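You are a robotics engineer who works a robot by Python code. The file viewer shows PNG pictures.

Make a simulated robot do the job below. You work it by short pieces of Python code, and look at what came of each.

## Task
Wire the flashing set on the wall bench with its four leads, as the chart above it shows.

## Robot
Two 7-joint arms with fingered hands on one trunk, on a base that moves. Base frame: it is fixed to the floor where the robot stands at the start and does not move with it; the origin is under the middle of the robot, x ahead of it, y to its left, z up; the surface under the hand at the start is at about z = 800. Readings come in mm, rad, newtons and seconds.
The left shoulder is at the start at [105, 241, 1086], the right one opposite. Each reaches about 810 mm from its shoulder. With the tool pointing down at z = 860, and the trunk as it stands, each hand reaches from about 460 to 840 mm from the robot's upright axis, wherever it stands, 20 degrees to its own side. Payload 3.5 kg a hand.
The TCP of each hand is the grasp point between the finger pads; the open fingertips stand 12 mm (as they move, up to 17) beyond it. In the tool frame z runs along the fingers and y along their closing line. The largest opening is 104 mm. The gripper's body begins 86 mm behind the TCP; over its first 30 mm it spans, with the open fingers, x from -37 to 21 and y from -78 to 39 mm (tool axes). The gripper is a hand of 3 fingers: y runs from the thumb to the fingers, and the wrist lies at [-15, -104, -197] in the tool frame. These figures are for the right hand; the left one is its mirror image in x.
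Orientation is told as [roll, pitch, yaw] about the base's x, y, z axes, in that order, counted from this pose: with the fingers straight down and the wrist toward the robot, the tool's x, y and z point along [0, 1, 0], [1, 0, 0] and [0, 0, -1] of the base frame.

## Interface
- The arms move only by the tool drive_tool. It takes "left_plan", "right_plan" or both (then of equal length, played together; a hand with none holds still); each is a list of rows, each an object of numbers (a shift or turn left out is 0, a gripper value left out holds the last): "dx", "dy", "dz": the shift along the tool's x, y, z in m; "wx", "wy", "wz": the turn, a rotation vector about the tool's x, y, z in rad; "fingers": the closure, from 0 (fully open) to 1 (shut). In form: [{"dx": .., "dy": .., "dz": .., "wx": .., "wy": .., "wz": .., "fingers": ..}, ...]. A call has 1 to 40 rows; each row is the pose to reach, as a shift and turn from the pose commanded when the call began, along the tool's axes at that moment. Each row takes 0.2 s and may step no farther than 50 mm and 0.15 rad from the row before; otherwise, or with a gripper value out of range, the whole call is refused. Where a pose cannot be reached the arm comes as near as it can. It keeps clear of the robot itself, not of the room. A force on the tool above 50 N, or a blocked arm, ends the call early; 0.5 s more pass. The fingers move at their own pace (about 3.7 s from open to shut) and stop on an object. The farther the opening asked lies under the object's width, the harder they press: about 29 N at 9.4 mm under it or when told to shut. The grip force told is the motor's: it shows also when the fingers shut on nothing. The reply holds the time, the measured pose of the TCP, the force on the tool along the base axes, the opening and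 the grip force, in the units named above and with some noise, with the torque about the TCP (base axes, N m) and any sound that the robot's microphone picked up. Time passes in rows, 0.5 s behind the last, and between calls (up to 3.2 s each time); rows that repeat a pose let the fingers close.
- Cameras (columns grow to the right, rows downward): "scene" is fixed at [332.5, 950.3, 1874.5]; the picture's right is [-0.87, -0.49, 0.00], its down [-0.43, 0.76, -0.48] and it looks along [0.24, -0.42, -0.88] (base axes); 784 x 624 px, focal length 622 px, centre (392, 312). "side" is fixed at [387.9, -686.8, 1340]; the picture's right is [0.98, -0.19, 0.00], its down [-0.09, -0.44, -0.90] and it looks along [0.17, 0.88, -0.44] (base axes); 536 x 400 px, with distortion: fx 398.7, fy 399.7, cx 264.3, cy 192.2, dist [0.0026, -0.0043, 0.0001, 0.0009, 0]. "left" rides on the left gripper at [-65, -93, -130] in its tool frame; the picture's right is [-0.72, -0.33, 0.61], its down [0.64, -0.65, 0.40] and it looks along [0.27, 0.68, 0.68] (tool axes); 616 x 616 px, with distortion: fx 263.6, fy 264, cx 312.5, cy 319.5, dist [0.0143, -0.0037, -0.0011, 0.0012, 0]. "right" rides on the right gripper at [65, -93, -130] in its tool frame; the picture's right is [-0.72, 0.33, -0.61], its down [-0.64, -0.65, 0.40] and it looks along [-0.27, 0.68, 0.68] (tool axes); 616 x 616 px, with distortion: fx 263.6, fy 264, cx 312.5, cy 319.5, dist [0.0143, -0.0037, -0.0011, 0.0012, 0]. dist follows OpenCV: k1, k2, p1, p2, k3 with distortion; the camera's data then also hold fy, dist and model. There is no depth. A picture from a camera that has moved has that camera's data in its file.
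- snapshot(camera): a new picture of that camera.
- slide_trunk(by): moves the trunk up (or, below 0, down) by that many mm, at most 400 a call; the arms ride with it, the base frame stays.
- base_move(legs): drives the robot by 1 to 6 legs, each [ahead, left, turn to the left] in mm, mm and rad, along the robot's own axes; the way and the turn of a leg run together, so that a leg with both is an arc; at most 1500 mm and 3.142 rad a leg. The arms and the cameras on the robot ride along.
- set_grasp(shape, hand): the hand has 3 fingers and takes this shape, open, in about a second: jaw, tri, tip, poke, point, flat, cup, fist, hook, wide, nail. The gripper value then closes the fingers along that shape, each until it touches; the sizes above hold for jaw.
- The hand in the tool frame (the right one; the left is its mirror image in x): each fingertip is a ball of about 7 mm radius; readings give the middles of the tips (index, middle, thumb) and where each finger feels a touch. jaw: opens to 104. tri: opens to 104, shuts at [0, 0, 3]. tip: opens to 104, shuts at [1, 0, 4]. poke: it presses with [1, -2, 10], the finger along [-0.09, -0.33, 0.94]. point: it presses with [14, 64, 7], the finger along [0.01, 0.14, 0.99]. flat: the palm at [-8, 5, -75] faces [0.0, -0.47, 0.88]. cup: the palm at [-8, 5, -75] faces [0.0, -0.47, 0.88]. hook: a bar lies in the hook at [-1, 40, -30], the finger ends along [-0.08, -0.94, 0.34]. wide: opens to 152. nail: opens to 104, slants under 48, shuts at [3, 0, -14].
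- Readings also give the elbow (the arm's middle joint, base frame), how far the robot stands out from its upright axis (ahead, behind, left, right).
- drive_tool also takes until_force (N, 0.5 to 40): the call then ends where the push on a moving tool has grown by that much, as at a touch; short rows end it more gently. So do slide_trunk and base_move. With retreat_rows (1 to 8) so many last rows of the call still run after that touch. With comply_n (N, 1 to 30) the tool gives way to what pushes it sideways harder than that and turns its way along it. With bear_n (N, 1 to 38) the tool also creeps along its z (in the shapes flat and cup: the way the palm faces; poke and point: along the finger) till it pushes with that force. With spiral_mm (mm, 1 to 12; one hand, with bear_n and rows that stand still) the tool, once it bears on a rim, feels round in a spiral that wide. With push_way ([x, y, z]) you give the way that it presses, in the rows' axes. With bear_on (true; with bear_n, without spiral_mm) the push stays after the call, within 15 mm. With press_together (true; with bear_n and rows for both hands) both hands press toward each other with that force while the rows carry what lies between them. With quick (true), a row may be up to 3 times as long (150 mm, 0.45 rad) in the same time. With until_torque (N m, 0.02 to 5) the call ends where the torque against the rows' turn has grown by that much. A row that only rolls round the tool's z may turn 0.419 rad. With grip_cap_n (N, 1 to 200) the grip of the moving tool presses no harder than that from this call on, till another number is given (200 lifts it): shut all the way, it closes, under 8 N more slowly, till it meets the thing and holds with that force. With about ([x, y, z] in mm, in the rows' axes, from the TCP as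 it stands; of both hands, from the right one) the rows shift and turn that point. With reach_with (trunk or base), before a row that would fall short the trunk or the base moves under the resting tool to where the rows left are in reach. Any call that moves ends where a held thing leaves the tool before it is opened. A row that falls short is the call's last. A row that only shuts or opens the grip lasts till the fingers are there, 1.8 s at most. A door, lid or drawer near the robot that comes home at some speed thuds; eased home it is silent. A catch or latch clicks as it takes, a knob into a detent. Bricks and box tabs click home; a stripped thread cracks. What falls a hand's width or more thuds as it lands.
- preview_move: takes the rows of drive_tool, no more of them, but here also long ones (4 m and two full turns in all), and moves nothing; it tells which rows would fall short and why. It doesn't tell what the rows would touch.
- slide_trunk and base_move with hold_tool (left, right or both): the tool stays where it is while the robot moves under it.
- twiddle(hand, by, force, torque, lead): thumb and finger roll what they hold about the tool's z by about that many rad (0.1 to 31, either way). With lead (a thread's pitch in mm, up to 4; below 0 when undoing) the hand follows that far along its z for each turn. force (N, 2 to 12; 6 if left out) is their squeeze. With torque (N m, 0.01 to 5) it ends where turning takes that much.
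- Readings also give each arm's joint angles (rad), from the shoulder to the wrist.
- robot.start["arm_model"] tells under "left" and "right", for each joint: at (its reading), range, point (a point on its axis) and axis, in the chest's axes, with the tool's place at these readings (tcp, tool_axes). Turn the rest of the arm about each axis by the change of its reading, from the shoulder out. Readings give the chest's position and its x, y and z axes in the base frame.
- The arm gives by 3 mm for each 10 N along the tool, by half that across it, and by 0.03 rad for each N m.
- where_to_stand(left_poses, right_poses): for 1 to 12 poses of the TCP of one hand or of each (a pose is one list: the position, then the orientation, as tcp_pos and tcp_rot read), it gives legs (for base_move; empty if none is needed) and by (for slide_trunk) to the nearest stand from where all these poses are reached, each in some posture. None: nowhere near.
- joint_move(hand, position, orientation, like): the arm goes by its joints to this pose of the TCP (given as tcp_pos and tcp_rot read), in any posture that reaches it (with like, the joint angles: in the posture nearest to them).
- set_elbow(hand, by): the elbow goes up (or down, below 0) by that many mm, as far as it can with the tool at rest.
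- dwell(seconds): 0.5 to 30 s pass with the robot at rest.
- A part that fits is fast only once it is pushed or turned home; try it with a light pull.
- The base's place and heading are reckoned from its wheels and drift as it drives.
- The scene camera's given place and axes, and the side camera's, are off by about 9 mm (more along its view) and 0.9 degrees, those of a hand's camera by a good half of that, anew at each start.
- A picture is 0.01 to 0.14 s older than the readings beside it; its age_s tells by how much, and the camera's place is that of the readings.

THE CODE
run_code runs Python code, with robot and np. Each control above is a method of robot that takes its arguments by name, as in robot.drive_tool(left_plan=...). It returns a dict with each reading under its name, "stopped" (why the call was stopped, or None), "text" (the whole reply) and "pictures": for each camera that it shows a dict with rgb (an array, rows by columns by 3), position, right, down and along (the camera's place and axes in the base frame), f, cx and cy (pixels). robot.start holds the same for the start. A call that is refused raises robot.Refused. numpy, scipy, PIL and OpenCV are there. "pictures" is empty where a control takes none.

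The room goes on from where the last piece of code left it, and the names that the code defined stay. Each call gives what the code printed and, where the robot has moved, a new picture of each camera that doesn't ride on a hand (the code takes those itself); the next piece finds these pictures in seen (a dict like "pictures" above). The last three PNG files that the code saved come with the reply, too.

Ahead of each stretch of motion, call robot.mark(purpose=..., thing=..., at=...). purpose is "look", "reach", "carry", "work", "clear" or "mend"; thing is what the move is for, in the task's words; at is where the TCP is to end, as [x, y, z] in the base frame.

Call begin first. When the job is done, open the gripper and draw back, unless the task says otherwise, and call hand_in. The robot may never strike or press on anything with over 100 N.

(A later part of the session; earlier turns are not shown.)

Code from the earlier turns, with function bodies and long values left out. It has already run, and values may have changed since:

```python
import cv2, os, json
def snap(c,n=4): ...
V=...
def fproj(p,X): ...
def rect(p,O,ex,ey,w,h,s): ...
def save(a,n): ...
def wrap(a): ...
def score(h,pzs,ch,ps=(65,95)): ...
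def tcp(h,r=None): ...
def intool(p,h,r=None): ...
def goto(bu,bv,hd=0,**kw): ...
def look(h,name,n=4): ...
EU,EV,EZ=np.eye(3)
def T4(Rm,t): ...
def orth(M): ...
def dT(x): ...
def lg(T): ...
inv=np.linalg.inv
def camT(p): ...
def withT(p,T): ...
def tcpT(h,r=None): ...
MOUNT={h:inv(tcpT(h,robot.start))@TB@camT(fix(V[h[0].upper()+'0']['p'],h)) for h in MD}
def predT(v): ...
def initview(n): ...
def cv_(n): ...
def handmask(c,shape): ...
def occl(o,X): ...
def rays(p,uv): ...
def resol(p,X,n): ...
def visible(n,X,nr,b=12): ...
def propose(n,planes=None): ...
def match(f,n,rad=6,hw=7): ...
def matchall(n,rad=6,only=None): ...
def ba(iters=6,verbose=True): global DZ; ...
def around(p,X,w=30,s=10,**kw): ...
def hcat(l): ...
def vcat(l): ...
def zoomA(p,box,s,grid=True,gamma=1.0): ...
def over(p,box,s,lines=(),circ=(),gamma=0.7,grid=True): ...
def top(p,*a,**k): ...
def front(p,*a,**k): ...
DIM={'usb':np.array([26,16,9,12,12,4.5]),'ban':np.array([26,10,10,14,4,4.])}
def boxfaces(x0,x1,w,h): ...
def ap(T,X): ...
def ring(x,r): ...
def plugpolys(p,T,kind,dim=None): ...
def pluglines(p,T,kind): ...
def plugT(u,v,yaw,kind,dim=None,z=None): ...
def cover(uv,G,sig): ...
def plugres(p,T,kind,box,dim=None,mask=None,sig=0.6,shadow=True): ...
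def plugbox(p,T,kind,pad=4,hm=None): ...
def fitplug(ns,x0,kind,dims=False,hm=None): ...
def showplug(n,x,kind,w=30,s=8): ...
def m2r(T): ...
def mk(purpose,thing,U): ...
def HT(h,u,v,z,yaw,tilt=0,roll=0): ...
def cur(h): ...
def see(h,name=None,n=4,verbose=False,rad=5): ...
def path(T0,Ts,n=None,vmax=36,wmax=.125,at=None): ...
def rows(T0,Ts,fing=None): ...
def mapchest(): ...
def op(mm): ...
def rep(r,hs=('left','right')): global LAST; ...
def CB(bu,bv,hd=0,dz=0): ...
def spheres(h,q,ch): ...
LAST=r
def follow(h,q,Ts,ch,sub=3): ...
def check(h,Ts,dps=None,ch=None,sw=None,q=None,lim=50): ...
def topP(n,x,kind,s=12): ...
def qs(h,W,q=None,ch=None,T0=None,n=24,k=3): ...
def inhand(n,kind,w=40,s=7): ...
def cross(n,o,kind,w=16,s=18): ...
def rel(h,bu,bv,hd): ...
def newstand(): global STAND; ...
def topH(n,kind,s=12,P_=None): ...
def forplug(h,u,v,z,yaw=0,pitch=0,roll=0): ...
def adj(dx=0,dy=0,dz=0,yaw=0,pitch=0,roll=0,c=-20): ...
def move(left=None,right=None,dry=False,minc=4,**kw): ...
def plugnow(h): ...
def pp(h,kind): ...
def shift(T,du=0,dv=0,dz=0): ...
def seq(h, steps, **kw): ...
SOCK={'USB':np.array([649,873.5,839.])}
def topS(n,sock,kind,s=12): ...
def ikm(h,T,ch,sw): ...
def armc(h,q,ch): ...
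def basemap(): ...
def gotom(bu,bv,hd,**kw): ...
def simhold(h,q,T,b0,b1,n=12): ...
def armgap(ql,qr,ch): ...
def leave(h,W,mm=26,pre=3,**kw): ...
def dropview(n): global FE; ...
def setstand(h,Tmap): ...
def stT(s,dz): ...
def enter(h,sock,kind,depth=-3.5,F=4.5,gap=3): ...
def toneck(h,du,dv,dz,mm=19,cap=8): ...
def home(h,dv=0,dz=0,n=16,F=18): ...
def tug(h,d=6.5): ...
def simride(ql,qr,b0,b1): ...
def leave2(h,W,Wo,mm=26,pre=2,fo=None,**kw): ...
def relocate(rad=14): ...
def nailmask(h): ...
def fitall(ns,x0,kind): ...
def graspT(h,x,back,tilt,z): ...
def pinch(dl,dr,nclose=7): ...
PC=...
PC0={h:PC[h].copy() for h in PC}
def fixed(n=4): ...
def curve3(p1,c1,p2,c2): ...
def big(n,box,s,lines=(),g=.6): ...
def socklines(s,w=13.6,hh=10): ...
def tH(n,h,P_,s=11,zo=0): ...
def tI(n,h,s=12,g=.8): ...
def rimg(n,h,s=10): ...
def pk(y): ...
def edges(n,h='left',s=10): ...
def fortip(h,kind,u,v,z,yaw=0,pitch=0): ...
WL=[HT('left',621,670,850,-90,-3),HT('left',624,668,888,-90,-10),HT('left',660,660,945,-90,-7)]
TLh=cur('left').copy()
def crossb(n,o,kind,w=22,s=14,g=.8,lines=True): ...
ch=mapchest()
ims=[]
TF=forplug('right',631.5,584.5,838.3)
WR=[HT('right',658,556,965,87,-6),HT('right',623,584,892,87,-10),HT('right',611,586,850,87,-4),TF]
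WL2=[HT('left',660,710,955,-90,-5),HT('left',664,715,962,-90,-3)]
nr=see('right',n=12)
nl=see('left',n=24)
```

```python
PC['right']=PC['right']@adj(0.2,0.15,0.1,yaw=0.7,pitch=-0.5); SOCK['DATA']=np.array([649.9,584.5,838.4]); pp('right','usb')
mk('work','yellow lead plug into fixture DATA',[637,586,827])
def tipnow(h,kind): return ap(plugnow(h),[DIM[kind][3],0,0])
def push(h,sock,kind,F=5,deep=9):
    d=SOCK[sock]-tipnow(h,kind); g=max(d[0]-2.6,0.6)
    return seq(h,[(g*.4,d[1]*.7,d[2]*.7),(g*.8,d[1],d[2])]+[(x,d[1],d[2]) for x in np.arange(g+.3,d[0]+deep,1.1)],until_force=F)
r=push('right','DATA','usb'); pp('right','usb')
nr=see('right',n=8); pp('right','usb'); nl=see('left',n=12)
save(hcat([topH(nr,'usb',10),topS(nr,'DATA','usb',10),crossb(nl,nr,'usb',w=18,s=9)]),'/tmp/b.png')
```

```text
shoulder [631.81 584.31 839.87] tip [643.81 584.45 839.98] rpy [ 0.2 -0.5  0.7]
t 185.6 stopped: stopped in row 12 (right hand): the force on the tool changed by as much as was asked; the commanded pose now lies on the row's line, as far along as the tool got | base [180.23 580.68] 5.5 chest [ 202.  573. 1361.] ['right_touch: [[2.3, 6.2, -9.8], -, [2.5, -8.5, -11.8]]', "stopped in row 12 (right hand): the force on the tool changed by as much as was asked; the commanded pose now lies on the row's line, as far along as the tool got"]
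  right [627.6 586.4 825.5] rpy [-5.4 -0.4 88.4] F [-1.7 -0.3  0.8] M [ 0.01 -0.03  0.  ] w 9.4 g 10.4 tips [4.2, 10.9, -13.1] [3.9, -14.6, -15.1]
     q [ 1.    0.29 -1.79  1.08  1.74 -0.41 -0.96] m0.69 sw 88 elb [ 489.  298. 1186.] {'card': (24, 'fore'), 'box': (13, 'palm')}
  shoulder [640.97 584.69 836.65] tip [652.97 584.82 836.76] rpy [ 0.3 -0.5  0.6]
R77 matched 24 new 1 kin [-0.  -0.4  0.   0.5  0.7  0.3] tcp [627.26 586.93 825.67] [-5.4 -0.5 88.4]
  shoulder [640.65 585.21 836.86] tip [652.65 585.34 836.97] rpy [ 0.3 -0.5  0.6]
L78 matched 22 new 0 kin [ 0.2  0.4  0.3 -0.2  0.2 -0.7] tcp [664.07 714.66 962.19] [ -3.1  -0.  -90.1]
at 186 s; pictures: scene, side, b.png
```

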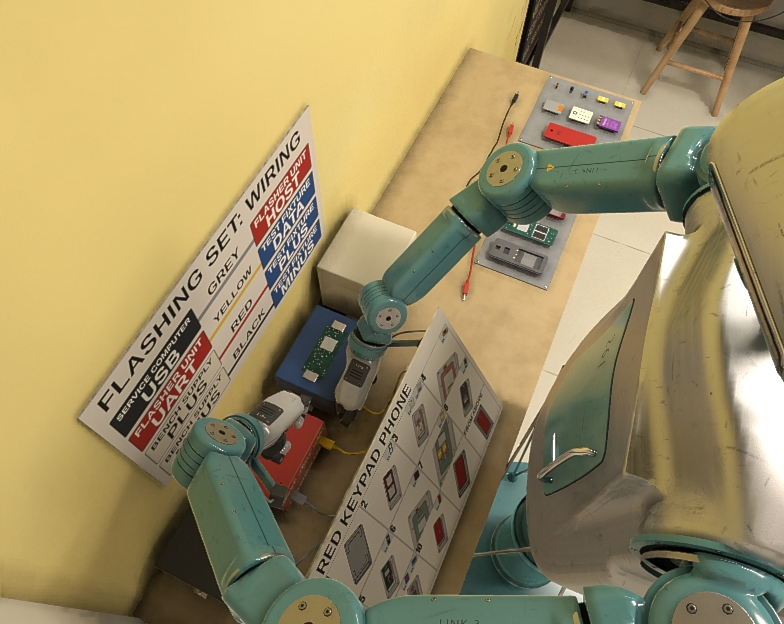

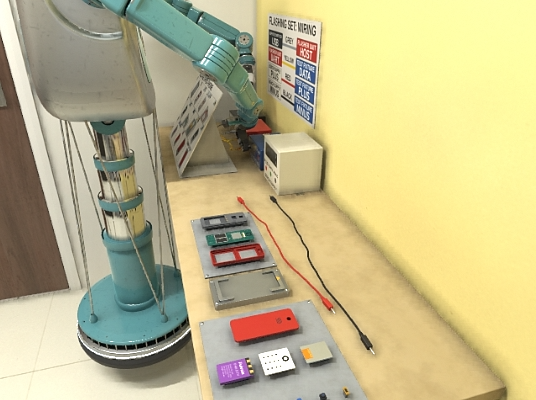

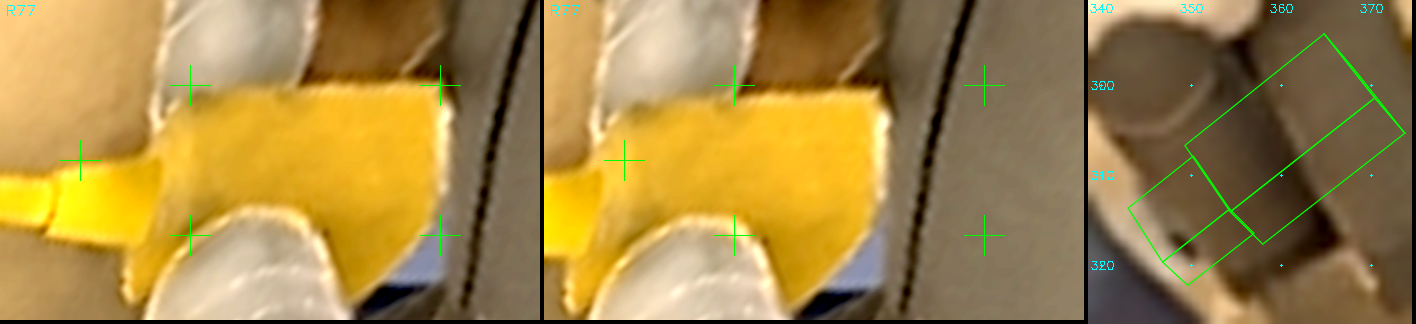

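```python
r=seq('right',[(0.8,-.2,.8)]+[(1.2*i+.5,-.4,1.5) for i in range(1,8)],until_force=8); pp('right','usb')
nr=see('right',n=8); pp('right','usb')
save(hcat([topH(nr,'usb'),topS(nr,'DATA','usb')]),'/tmp/b.png')
```

```text
t 187.5 stopped: None | base [180.13 580.69] 5.5 chest [ 202.  572. 1360.] ['right_touch: [[2.0, 6.3, -9.3], -, [2.4, -9.0, -13.3]]']
  right [633.1 586.  826.6] rpy [-5.2 -0.3 88.6] F [-7.4  0.   0.8] M [ 0.01 -0.06 -0.03] w 9.8 g 10.0 tips [4.0, 11.4, -14.3] [5.5, -15.0, -14.9]
     q [ 1.    0.28 -1.76  1.04  1.77 -0.44 -1.01] m0.68 sw 89 elb [ 488.  300. 1184.] {'card': (28, 'fore'), 'sup': (59, 'wrist'), 'box': (10, 'palm')}
  shoulder [646.49 584.37 837.79] tip [658.49 584.55 837.86] rpy [ 0.2 -0.3  0.9]
R79 matched 25 new 1 kin [-0.1 -0.6  0.2 -0.3  1.7  1. ] tcp [632.87 586.78 826.84] [-5.2 -0.4 88.5]
  shoulder [646.29 585.11 838.01] tip [658.29 585.27 838.09] rpy [ 0.2 -0.4  0.8]
at 188 s; pictures: scene, side, b.png
```

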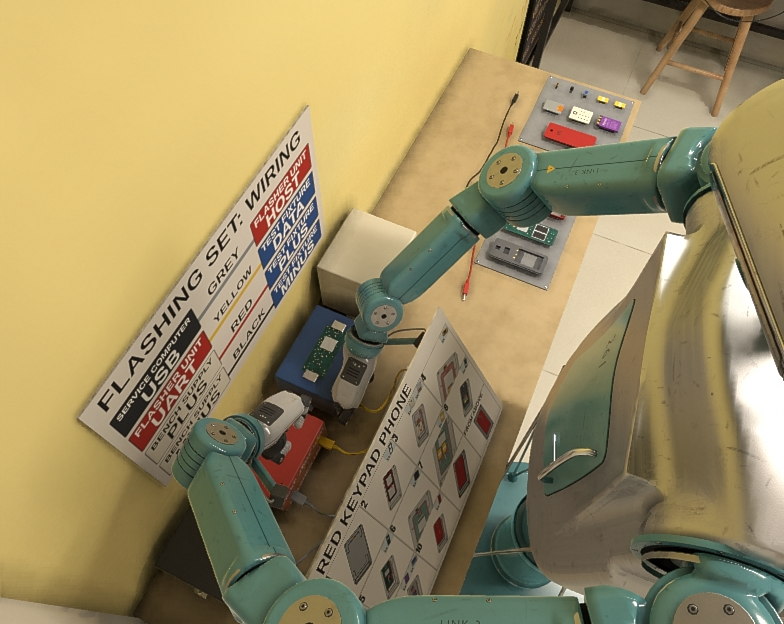

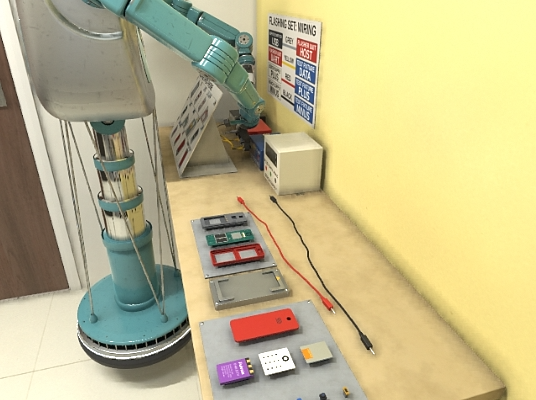

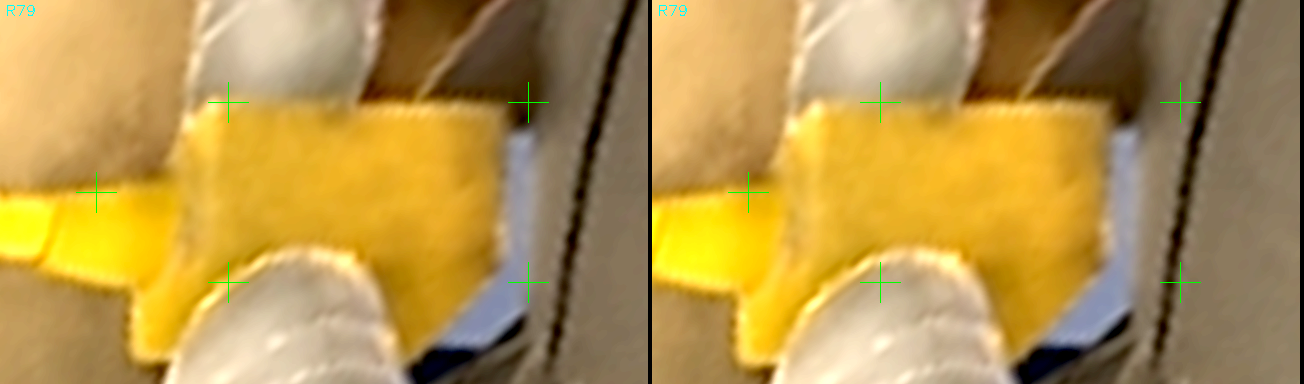

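```python
r=toneck('right',-21.5,0.7,-1.5)
nr=see('right',n=8)
save(hcat([topS(nr,'DATA','usb'),big(nr,(270,315,370,405),5)]),'/tmp/b.png')
```

```text
t 191.2 stopped: None | base [180.23 580.68] 5.5 chest [ 203.  571. 1361.] ['right_touch: [[2.5, -1.3, -13.3], -, [2.1, -5.5, -13.5]]']
  right [615.3 586.6 826.1] rpy [-5.3 -0.3 88.3] F [-0.5 -0.2  0.4] M [ 0.02 -0.05  0.  ] w 0.0 g 7.9 tips [4.1, 4.1, -14.3] [3.3, -10.2, -16.8]
     q [ 1.02  0.31 -1.84  1.15  1.66 -0.37 -0.84] m0.71 sw 86 elb [ 491.  289. 1190.] {'card': (18, 'fore'), 'box': (21, 'palm')}
R80 matched 32 new 0 kin [-0.6 -0.6  0.1  1.5  0.8  0.2] tcp [614.4  587.27 825.93] [-5.3 -0.4 88.4]
at 191 s; pictures: scene, side, b.png
```

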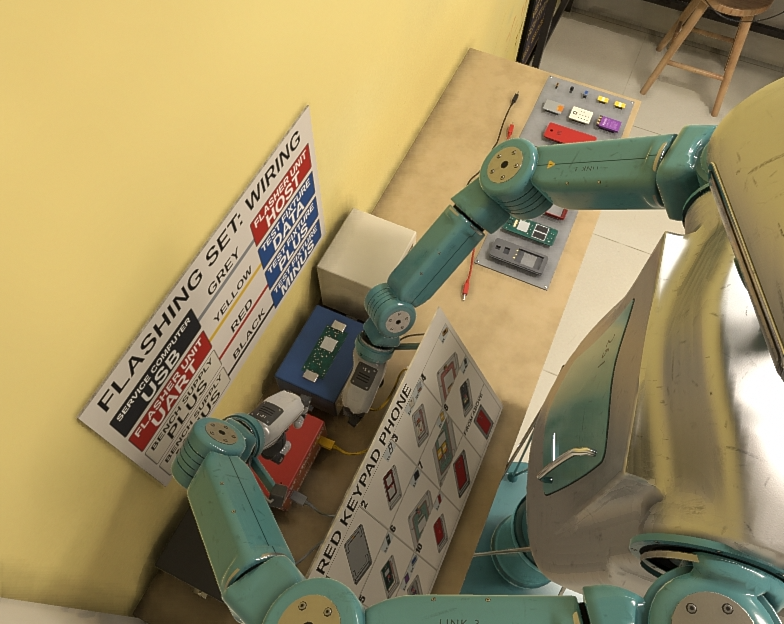

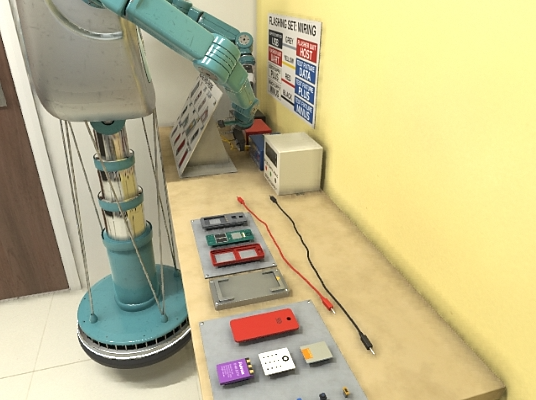

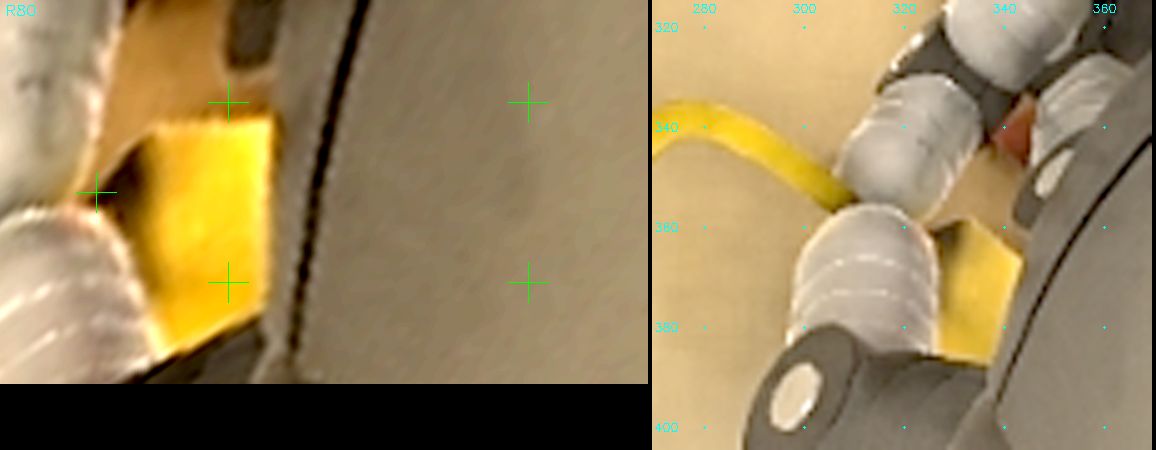

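```python
nl=see('left',n=16)
save(vcat([hcat([topS('R44','HOST','usb'),big('R44',(270,315,370,405),5)]),hcat([big(nr,(290,335,350,385),10,g=1),big(nl,(335,270,410,330),9)])]),'/tmp/b.png')
for n in ('R44','R45'): print(V[n]['r']['right_width'],V[n]['r']['right_fingertips'])
```

```text
L81 matched 20 new 0 kin [-0.4 -0.4 -0.1  0.  -0.2 -0.1] tcp [664.19 714.91 961.93] [ -3.1  -0.1 -90.1]
0.3 [[3.7, 3.7, -12.9], [-9.1, -3.4, -48.6], [2.5, -12.2, -15.4]]
0.0 [[3.9, 4.0, -13.8], [-7.7, -1.4, -58.8], [3.1, -10.5, -14.8]]
at 191 s; pictures: b.png
```

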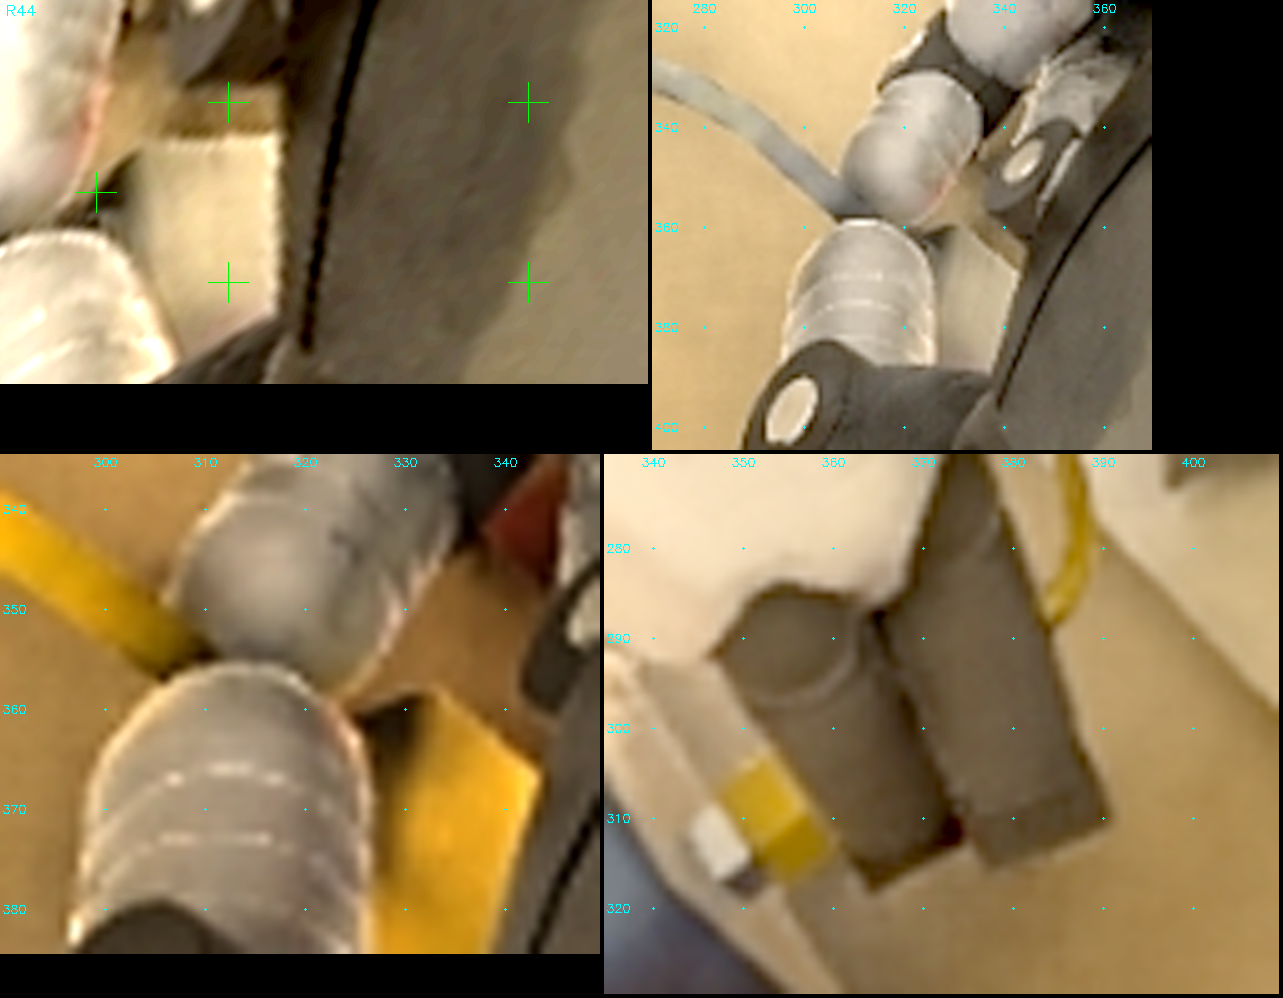

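```python
ok=home('right',0,-1.0,n=17); print('snap',ok)
nr=see('right',n=8); a=topS(nr,'DATA','usb')
if ok:
    r=tug('right'); nr=see('right',n=8)
nl=see('left',n=8)
save(vcat([hcat([a,topS(nr,'DATA','usb')]),big(nl,(335,270,410,330),9)]),'/tmp/b.png')
```

```text
t 195.1 stopped: stopped in row 17 (right hand): the force on the tool changed by as much as was asked; the commanded pose now lies on the row's line, as far along as the tool got | base [180.32 580.67] 5.5 chest [ 201.  572. 1361.] ['right_touch: [[3.2, -0.7, -13.4], -, [3.9, -6.6, -13.8]]', 'heard: snap', "stopped in row 17 (right hand): the force on the tool changed by as much as was asked; the commanded pose now lies on the row's line, as far along as the tool got"]
  right [623.5 589.5 823.8] rpy [-4.9 -0.5 88.8] F [-6.5 -1.   2.4] M [ 0.01 -0.05 -0.02] w 1.1 g 8.1 tips [4.1, 4.1, -14.3] [4.5, -11.9, -15.3]
     q [ 0.99  0.28 -1.76  1.07  1.72 -0.43 -0.97] m0.69 sw 90 elb [ 486.  298. 1182.] {'card': (21, 'fore'), 'box': (14, 'palm')}
snap True
R82 matched 31 new 1 kin [ 0.2  0.2 -0.4 -0.5 -0.1  0.2] tcp [623.7  589.01 824.01] [-4.9 -0.4 88.8]
t 196.2 stopped: None | base [180.23 580.68] 5.5 chest [ 203.  571. 1361.] ['left_mean force: [0.21, 0.03, -0.43]', 'right_mean force: [2.18, -0.23, 1.34]', 'right_touch: [[3.7, -0.2, -11.9], -, [2.8, -6.2, -13.4]]']
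  right [621.7 587.9 826. ] rpy [-5.4 -0.4 88.5] F [ 3.  -0.5  1.5] M [ 0.06  0.04 -0.03] w 0.0 g 8.1 tips [4.1, 4.1, -14.3] [3.6, -11.1, -15.2]
     q [ 1.    0.3  -1.8   1.11  1.68 -0.4  -0.9 ] m0.70 sw 88 elb [ 489.  293. 1186.] {'card': (21, 'fore'), 'box': (17, 'palm')}
R83 matched 31 new 2 kin [-0.4 -0.1 -0.1 -0.3 -0.1  0.8] tcp [621.3  587.82 825.79] [-5.4 -0.4 88.5]
L84 matched 22 new 0 kin [ 0.1  0.4 -0.1 -0.3  0.1 -0.4] tcp [664.43 714.88 961.94] [ -3.1  -0.1 -90.1]
at 196 s; pictures: scene, side, b.png
```

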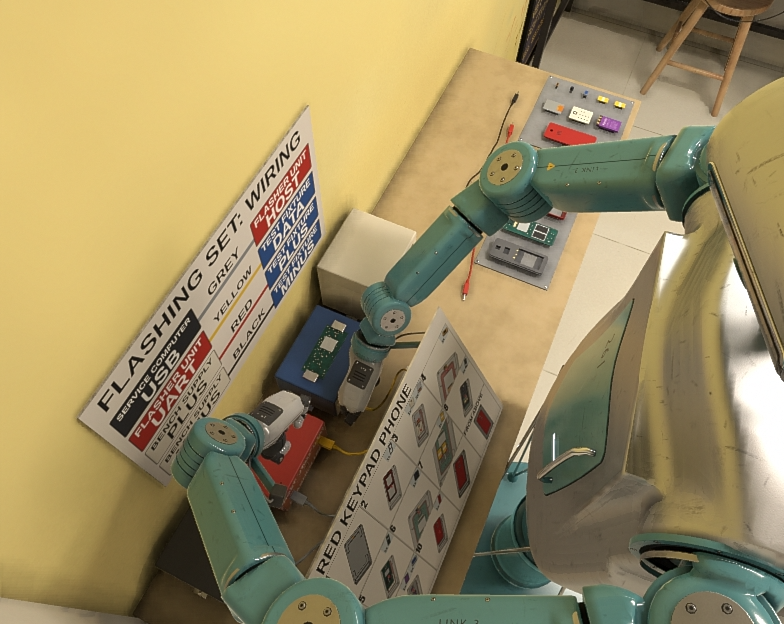

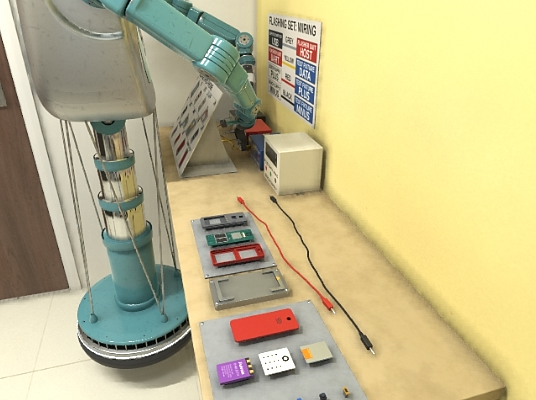

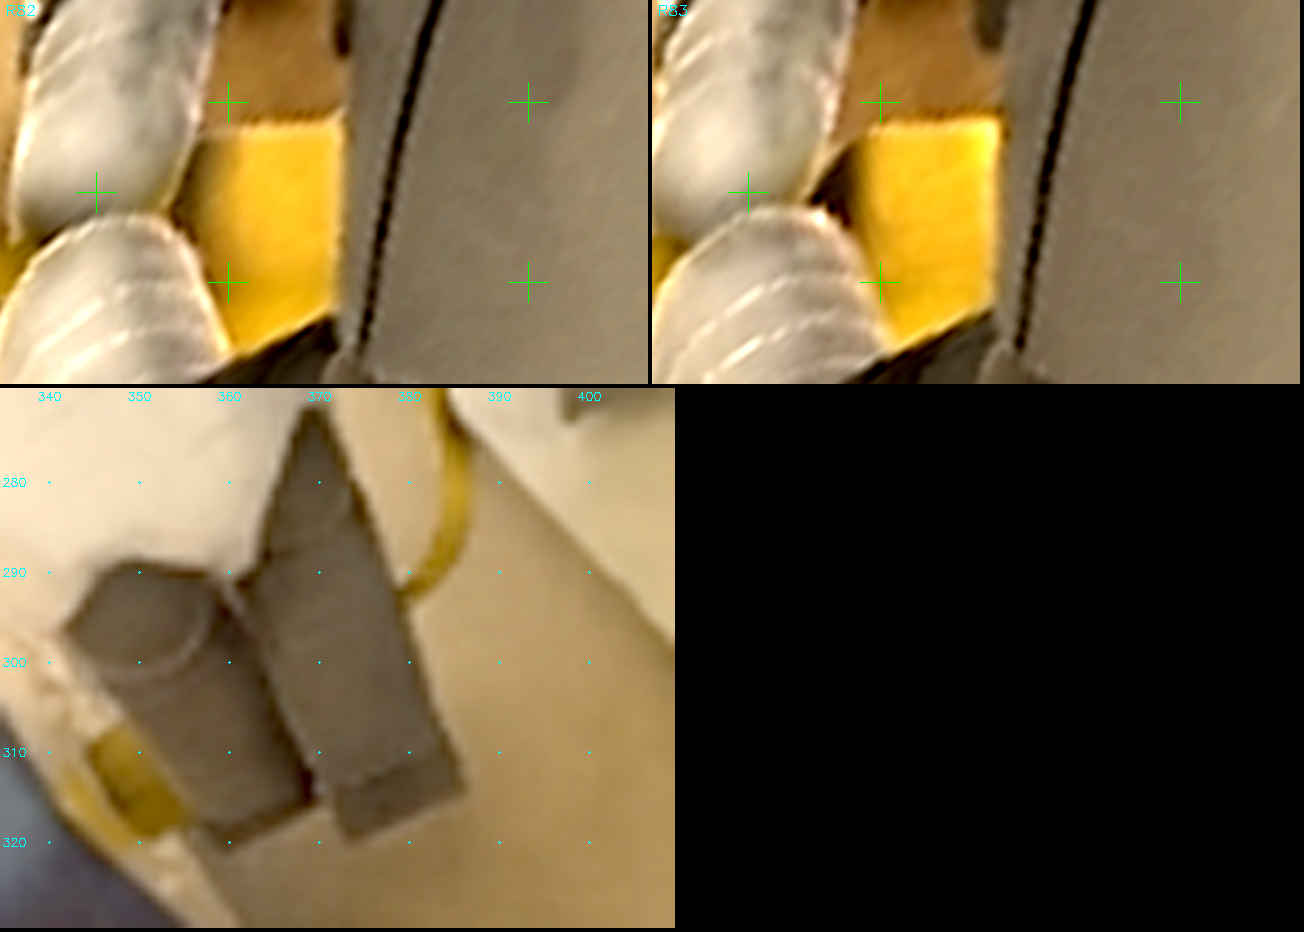

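```python
def toolview(n,o,plane='x',off=0,s=4):
    h=V[o]['cam']; T=V[o]['T']@inv(MOUNT[h]); p=cv_(n)
    a=rect(p,ap(T,[-60,off,-160]),T[:3,0],T[:3,2],120,180,s); a=((a/255)**.6*255).astype(np.uint8).copy()
    for x in range(-60,61,10):
        cv2.putText(a,str(x),((x+60)*s-8,10),0,.35,(0,255,255),1)
        for z in range(-160,21,10): cv2.circle(a,((x+60)*s,(z+160)*s),1,(0,255,255),-1)
    for z in range(-150,21,10): cv2.putText(a,str(z),(0,(z+160)*s+4),0,.35,(0,255,255),1)
    return a
save(hcat([toolview('L73','R74',off=0),toolview('L56','R57',off=0),toolview('L58','R59',off=0)]),'/tmp/a.png')
save(vcat([top(cv_('R57'),500,700,150,330,z=804,s=5)]),'/tmp/b.png')
```

```text
at 196 s; pictures: a.png, b.png
```

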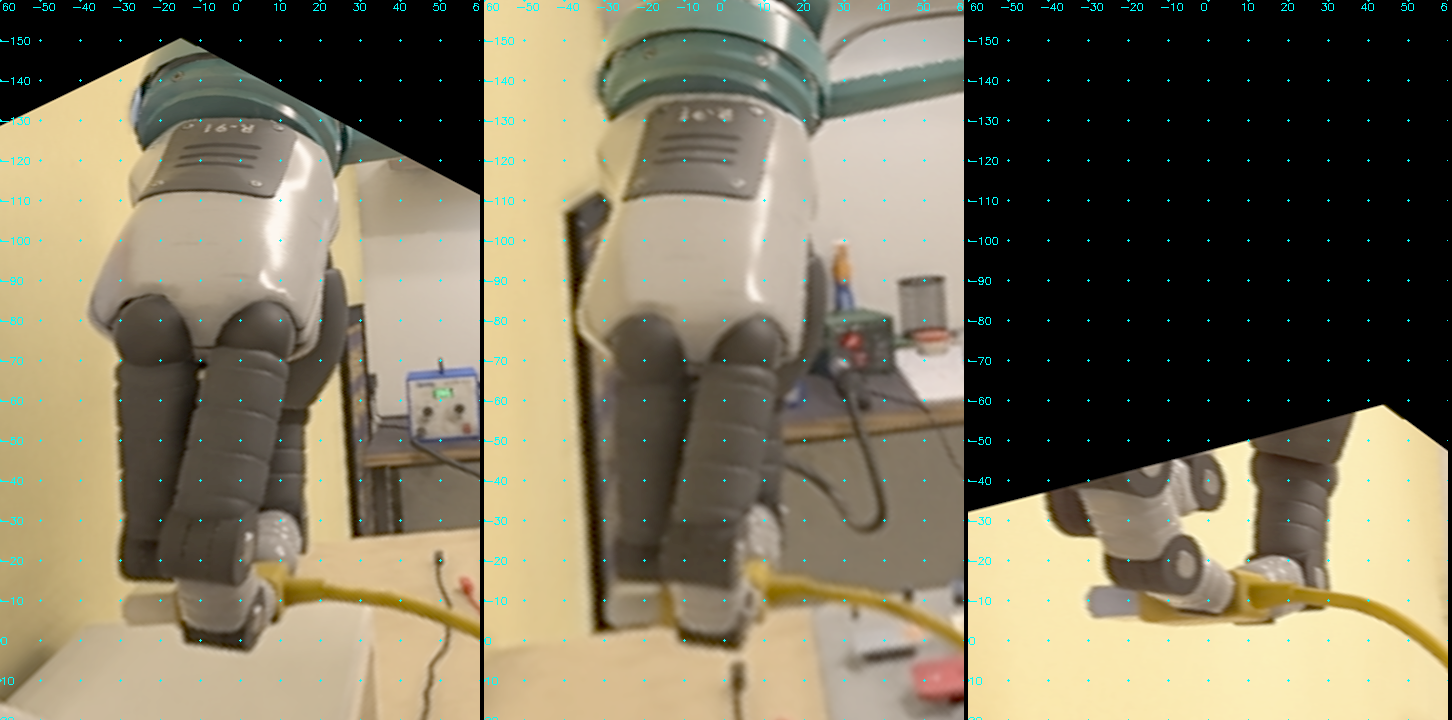

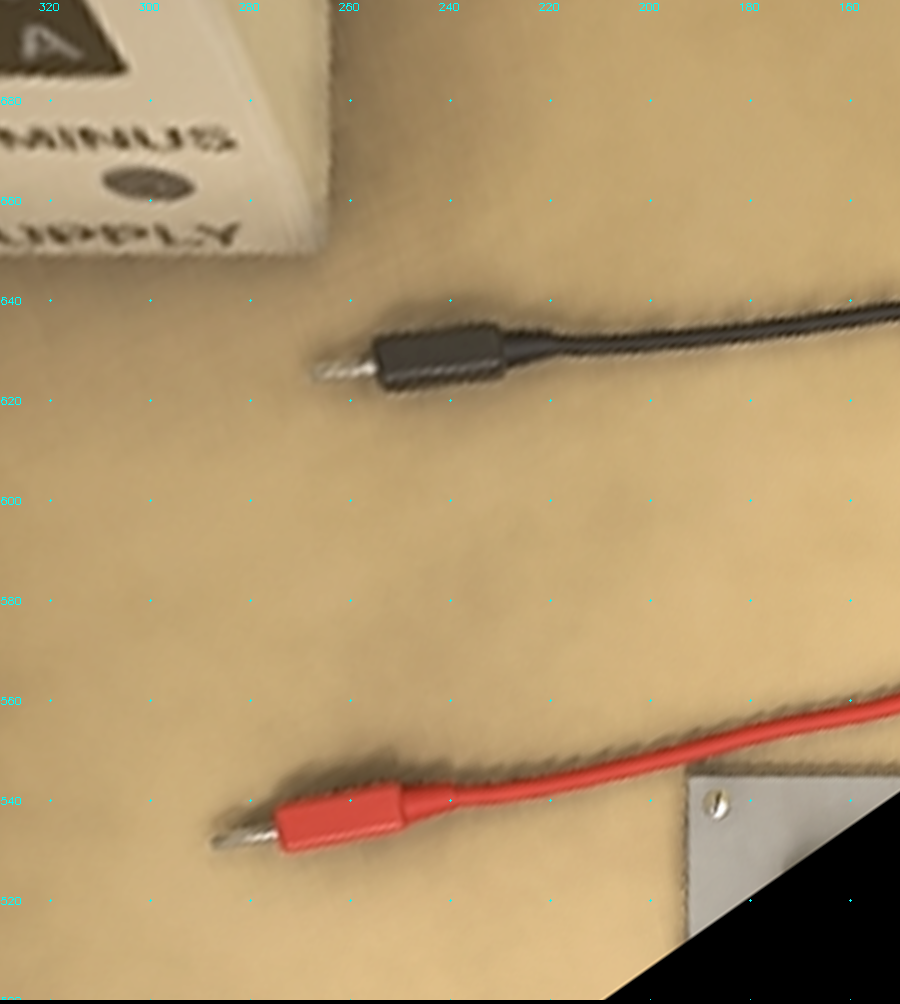

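```python
def toolviewY(n,o,off=0,s=5):
    h=V[o]['cam']; T=V[o]['T']@inv(MOUNT[h]); p=cv_(n); print(n,o,'cam in tool',ap(inv(T),p['position']).round())
    a=rect(p,ap(T,[off,-70,-110]),T[:3,1],T[:3,2],140,120,s); a=((a/255)**.6*255).astype(np.uint8).copy()
    for x in range(-70,71,10):
        cv2.putText(a,str(x),((x+70)*s-8,10),0,.35,(0,255,255),1)
        for z in range(-110,11,10): cv2.circle(a,((x+70)*s,(z+110)*s),1,(0,255,255),-1)
    for z in range(-100,11,10): cv2.putText(a,str(z),(0,(z+110)*s+4),0,.35,(0,255,255),1)
    return a
save(vcat([hcat([toolviewY('L52','R53',3),toolviewY('R53','L52',-3)]),hcat([toolviewY('L52','L52',-11),toolviewY('L70','L70',-11)])]),'/tmp/a.png')
```

```text
L52 R53 cam in tool [ 318.  -93. -152.]
R53 L52 cam in tool [-323.  -93. -130.]
L52 L52 cam in tool [ -67.  -91. -132.]
L70 L70 cam in tool [ -67.  -91. -132.]
at 196 s; pictures: a.png
```

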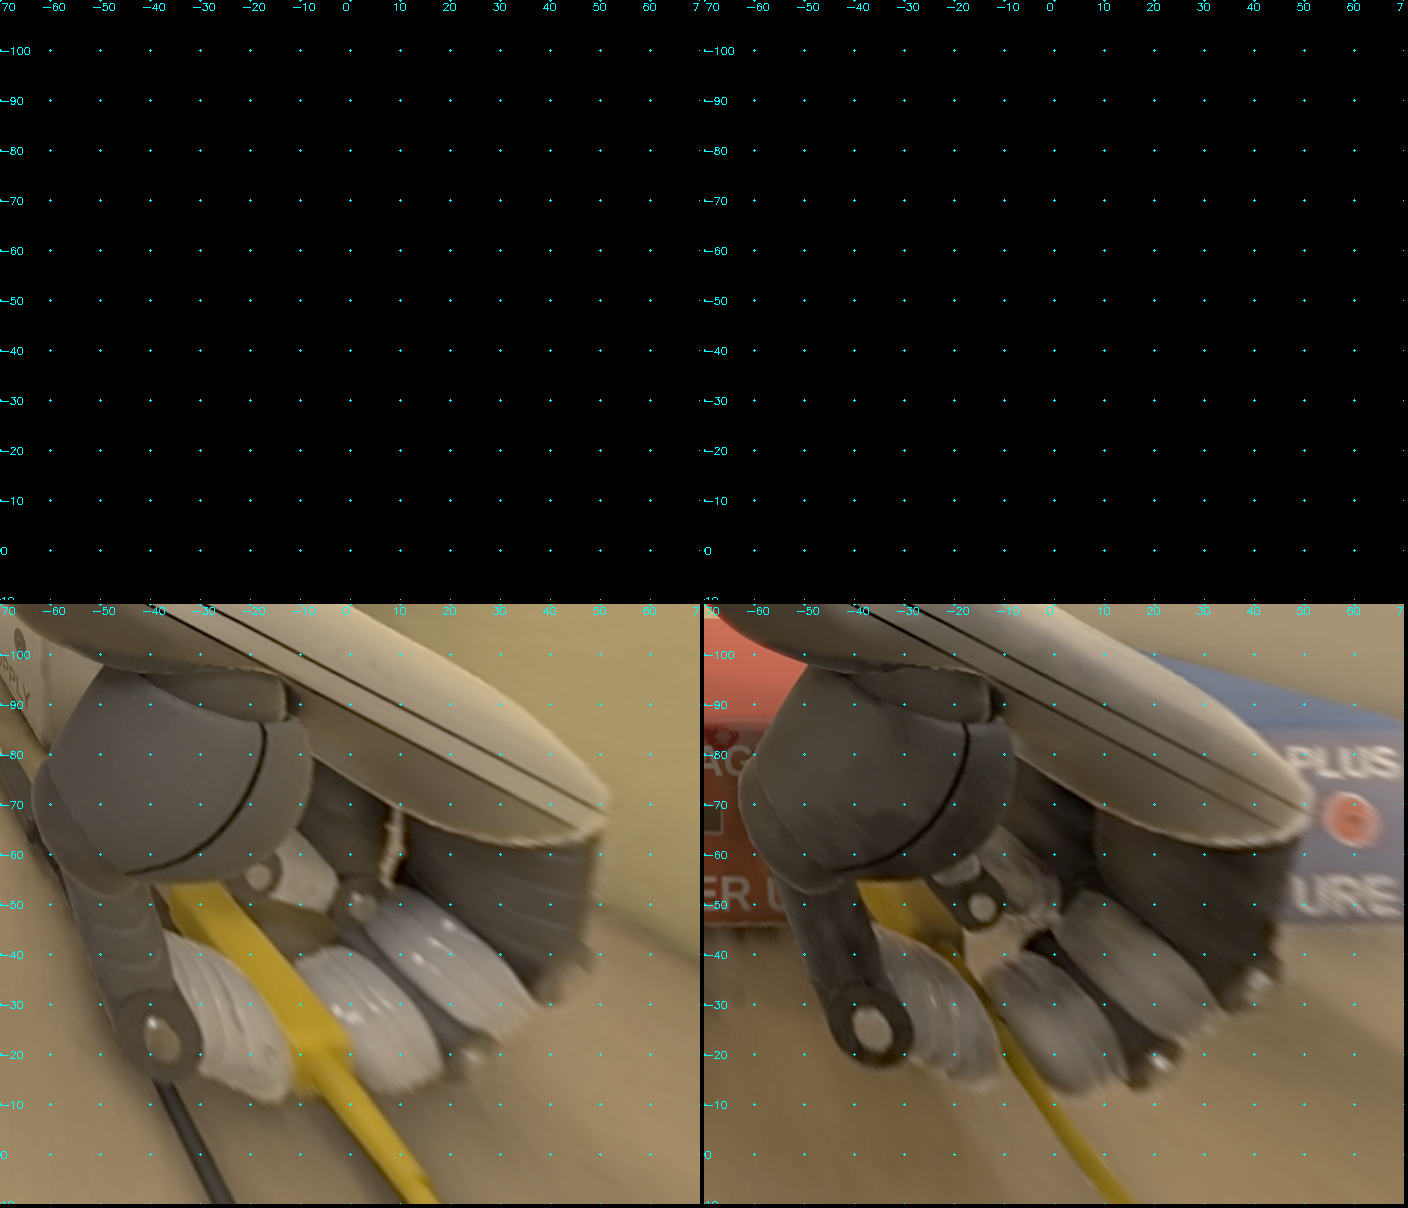

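```python
best=[]
for n in V:
    if n[0] not in 'LR': continue
    for nm,X in (('redR',np.array([601,-192,804.])),('blkR',np.array([626,-296,804.]))):
        uv=visible(n,X,EZ)
        if uv is not None: best.append((nm,round(np.linalg.norm(X-cv_(n)['position'])),n))
print(sorted(best)[:5],[b for b in sorted(best) if b[0]=='redR'][:5])
nn=[b for b in sorted(best) if b[0]=='redR'][0][2]; nb=sorted(best)[0][2]
pS,pD=fixed(8)
save(vcat([top(p,560,680,-340,-130,z=804,s=5) for p in (cv_(nn),pD)]),'/tmp/a.png')
xRL=fitplug(['R57'],[533.6,274.8,100.7],'ban'); xBL=fitplug(['R57'],[627,255,96],'ban'); print(xRL,xBL)
```

```text
[('blkR', 208, 'R53'), ('blkR', 210, 'R51'), ('blkR', 240, 'R49'), ('blkR', 688, 'L54'), ('blkR', 753, 'R10')] [('redR', 172, 'R49'), ('redR', 349, 'R55'), ('redR', 393, 'R47'), ('redR', 600, 'L54'), ('redR', 648, 'R10')]
[533.4  274.47 101.31] [627.22 254.56  97.14]
at 196 s; pictures: a.png
```

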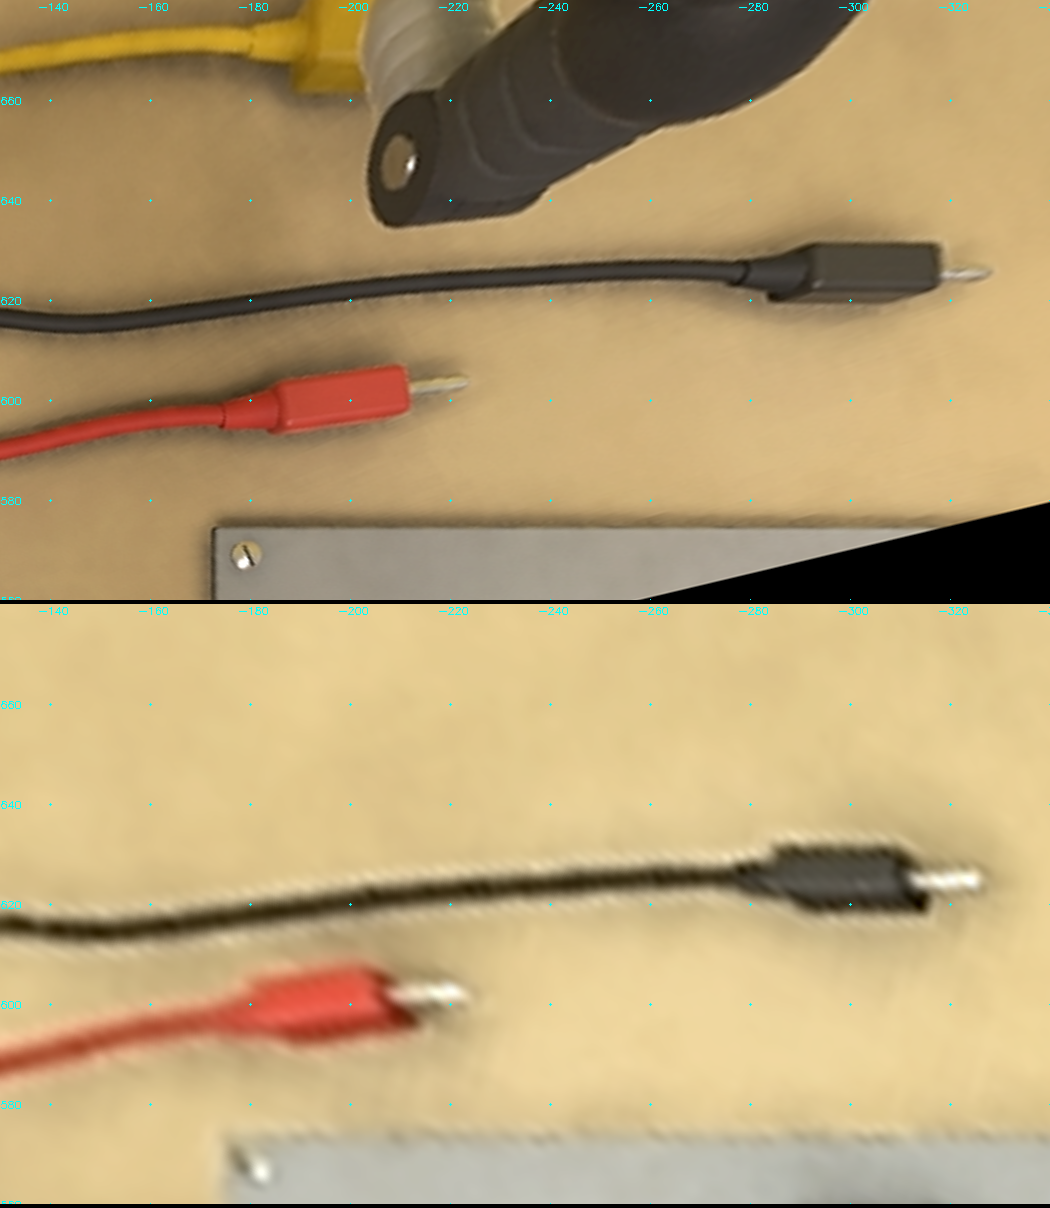

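```python
xRR=fitplug(['R49','R55','R47'],[602.5,-210,-84],'ban',dims=True); xBR=fitplug(['R49','R51','R53'],[625.5,-314,-90],'ban',dims=True); print(xRR,xBR)
print(fitplug(['R57'],xRL,'ban',dims=True))
save(vcat([hcat([showplug('R49',xRR,'ban',42,7),showplug('R51',xBR,'ban',33,9)]),hcat([showplug('R57',xRL,'ban',33,9),showplug('R57',xBL,'ban',33,9)])]),'/tmp/a.png')
```

```text
[ 601.87 -209.93  -81.96   24.74    9.66    6.69   12.9 ] [ 624.65 -311.25  -90.53   24.95    8.93    8.41   13.16]
[533.79 277.54 101.6   26.27  10.08 -16.61  13.34]
at 196 s; pictures: a.png
```

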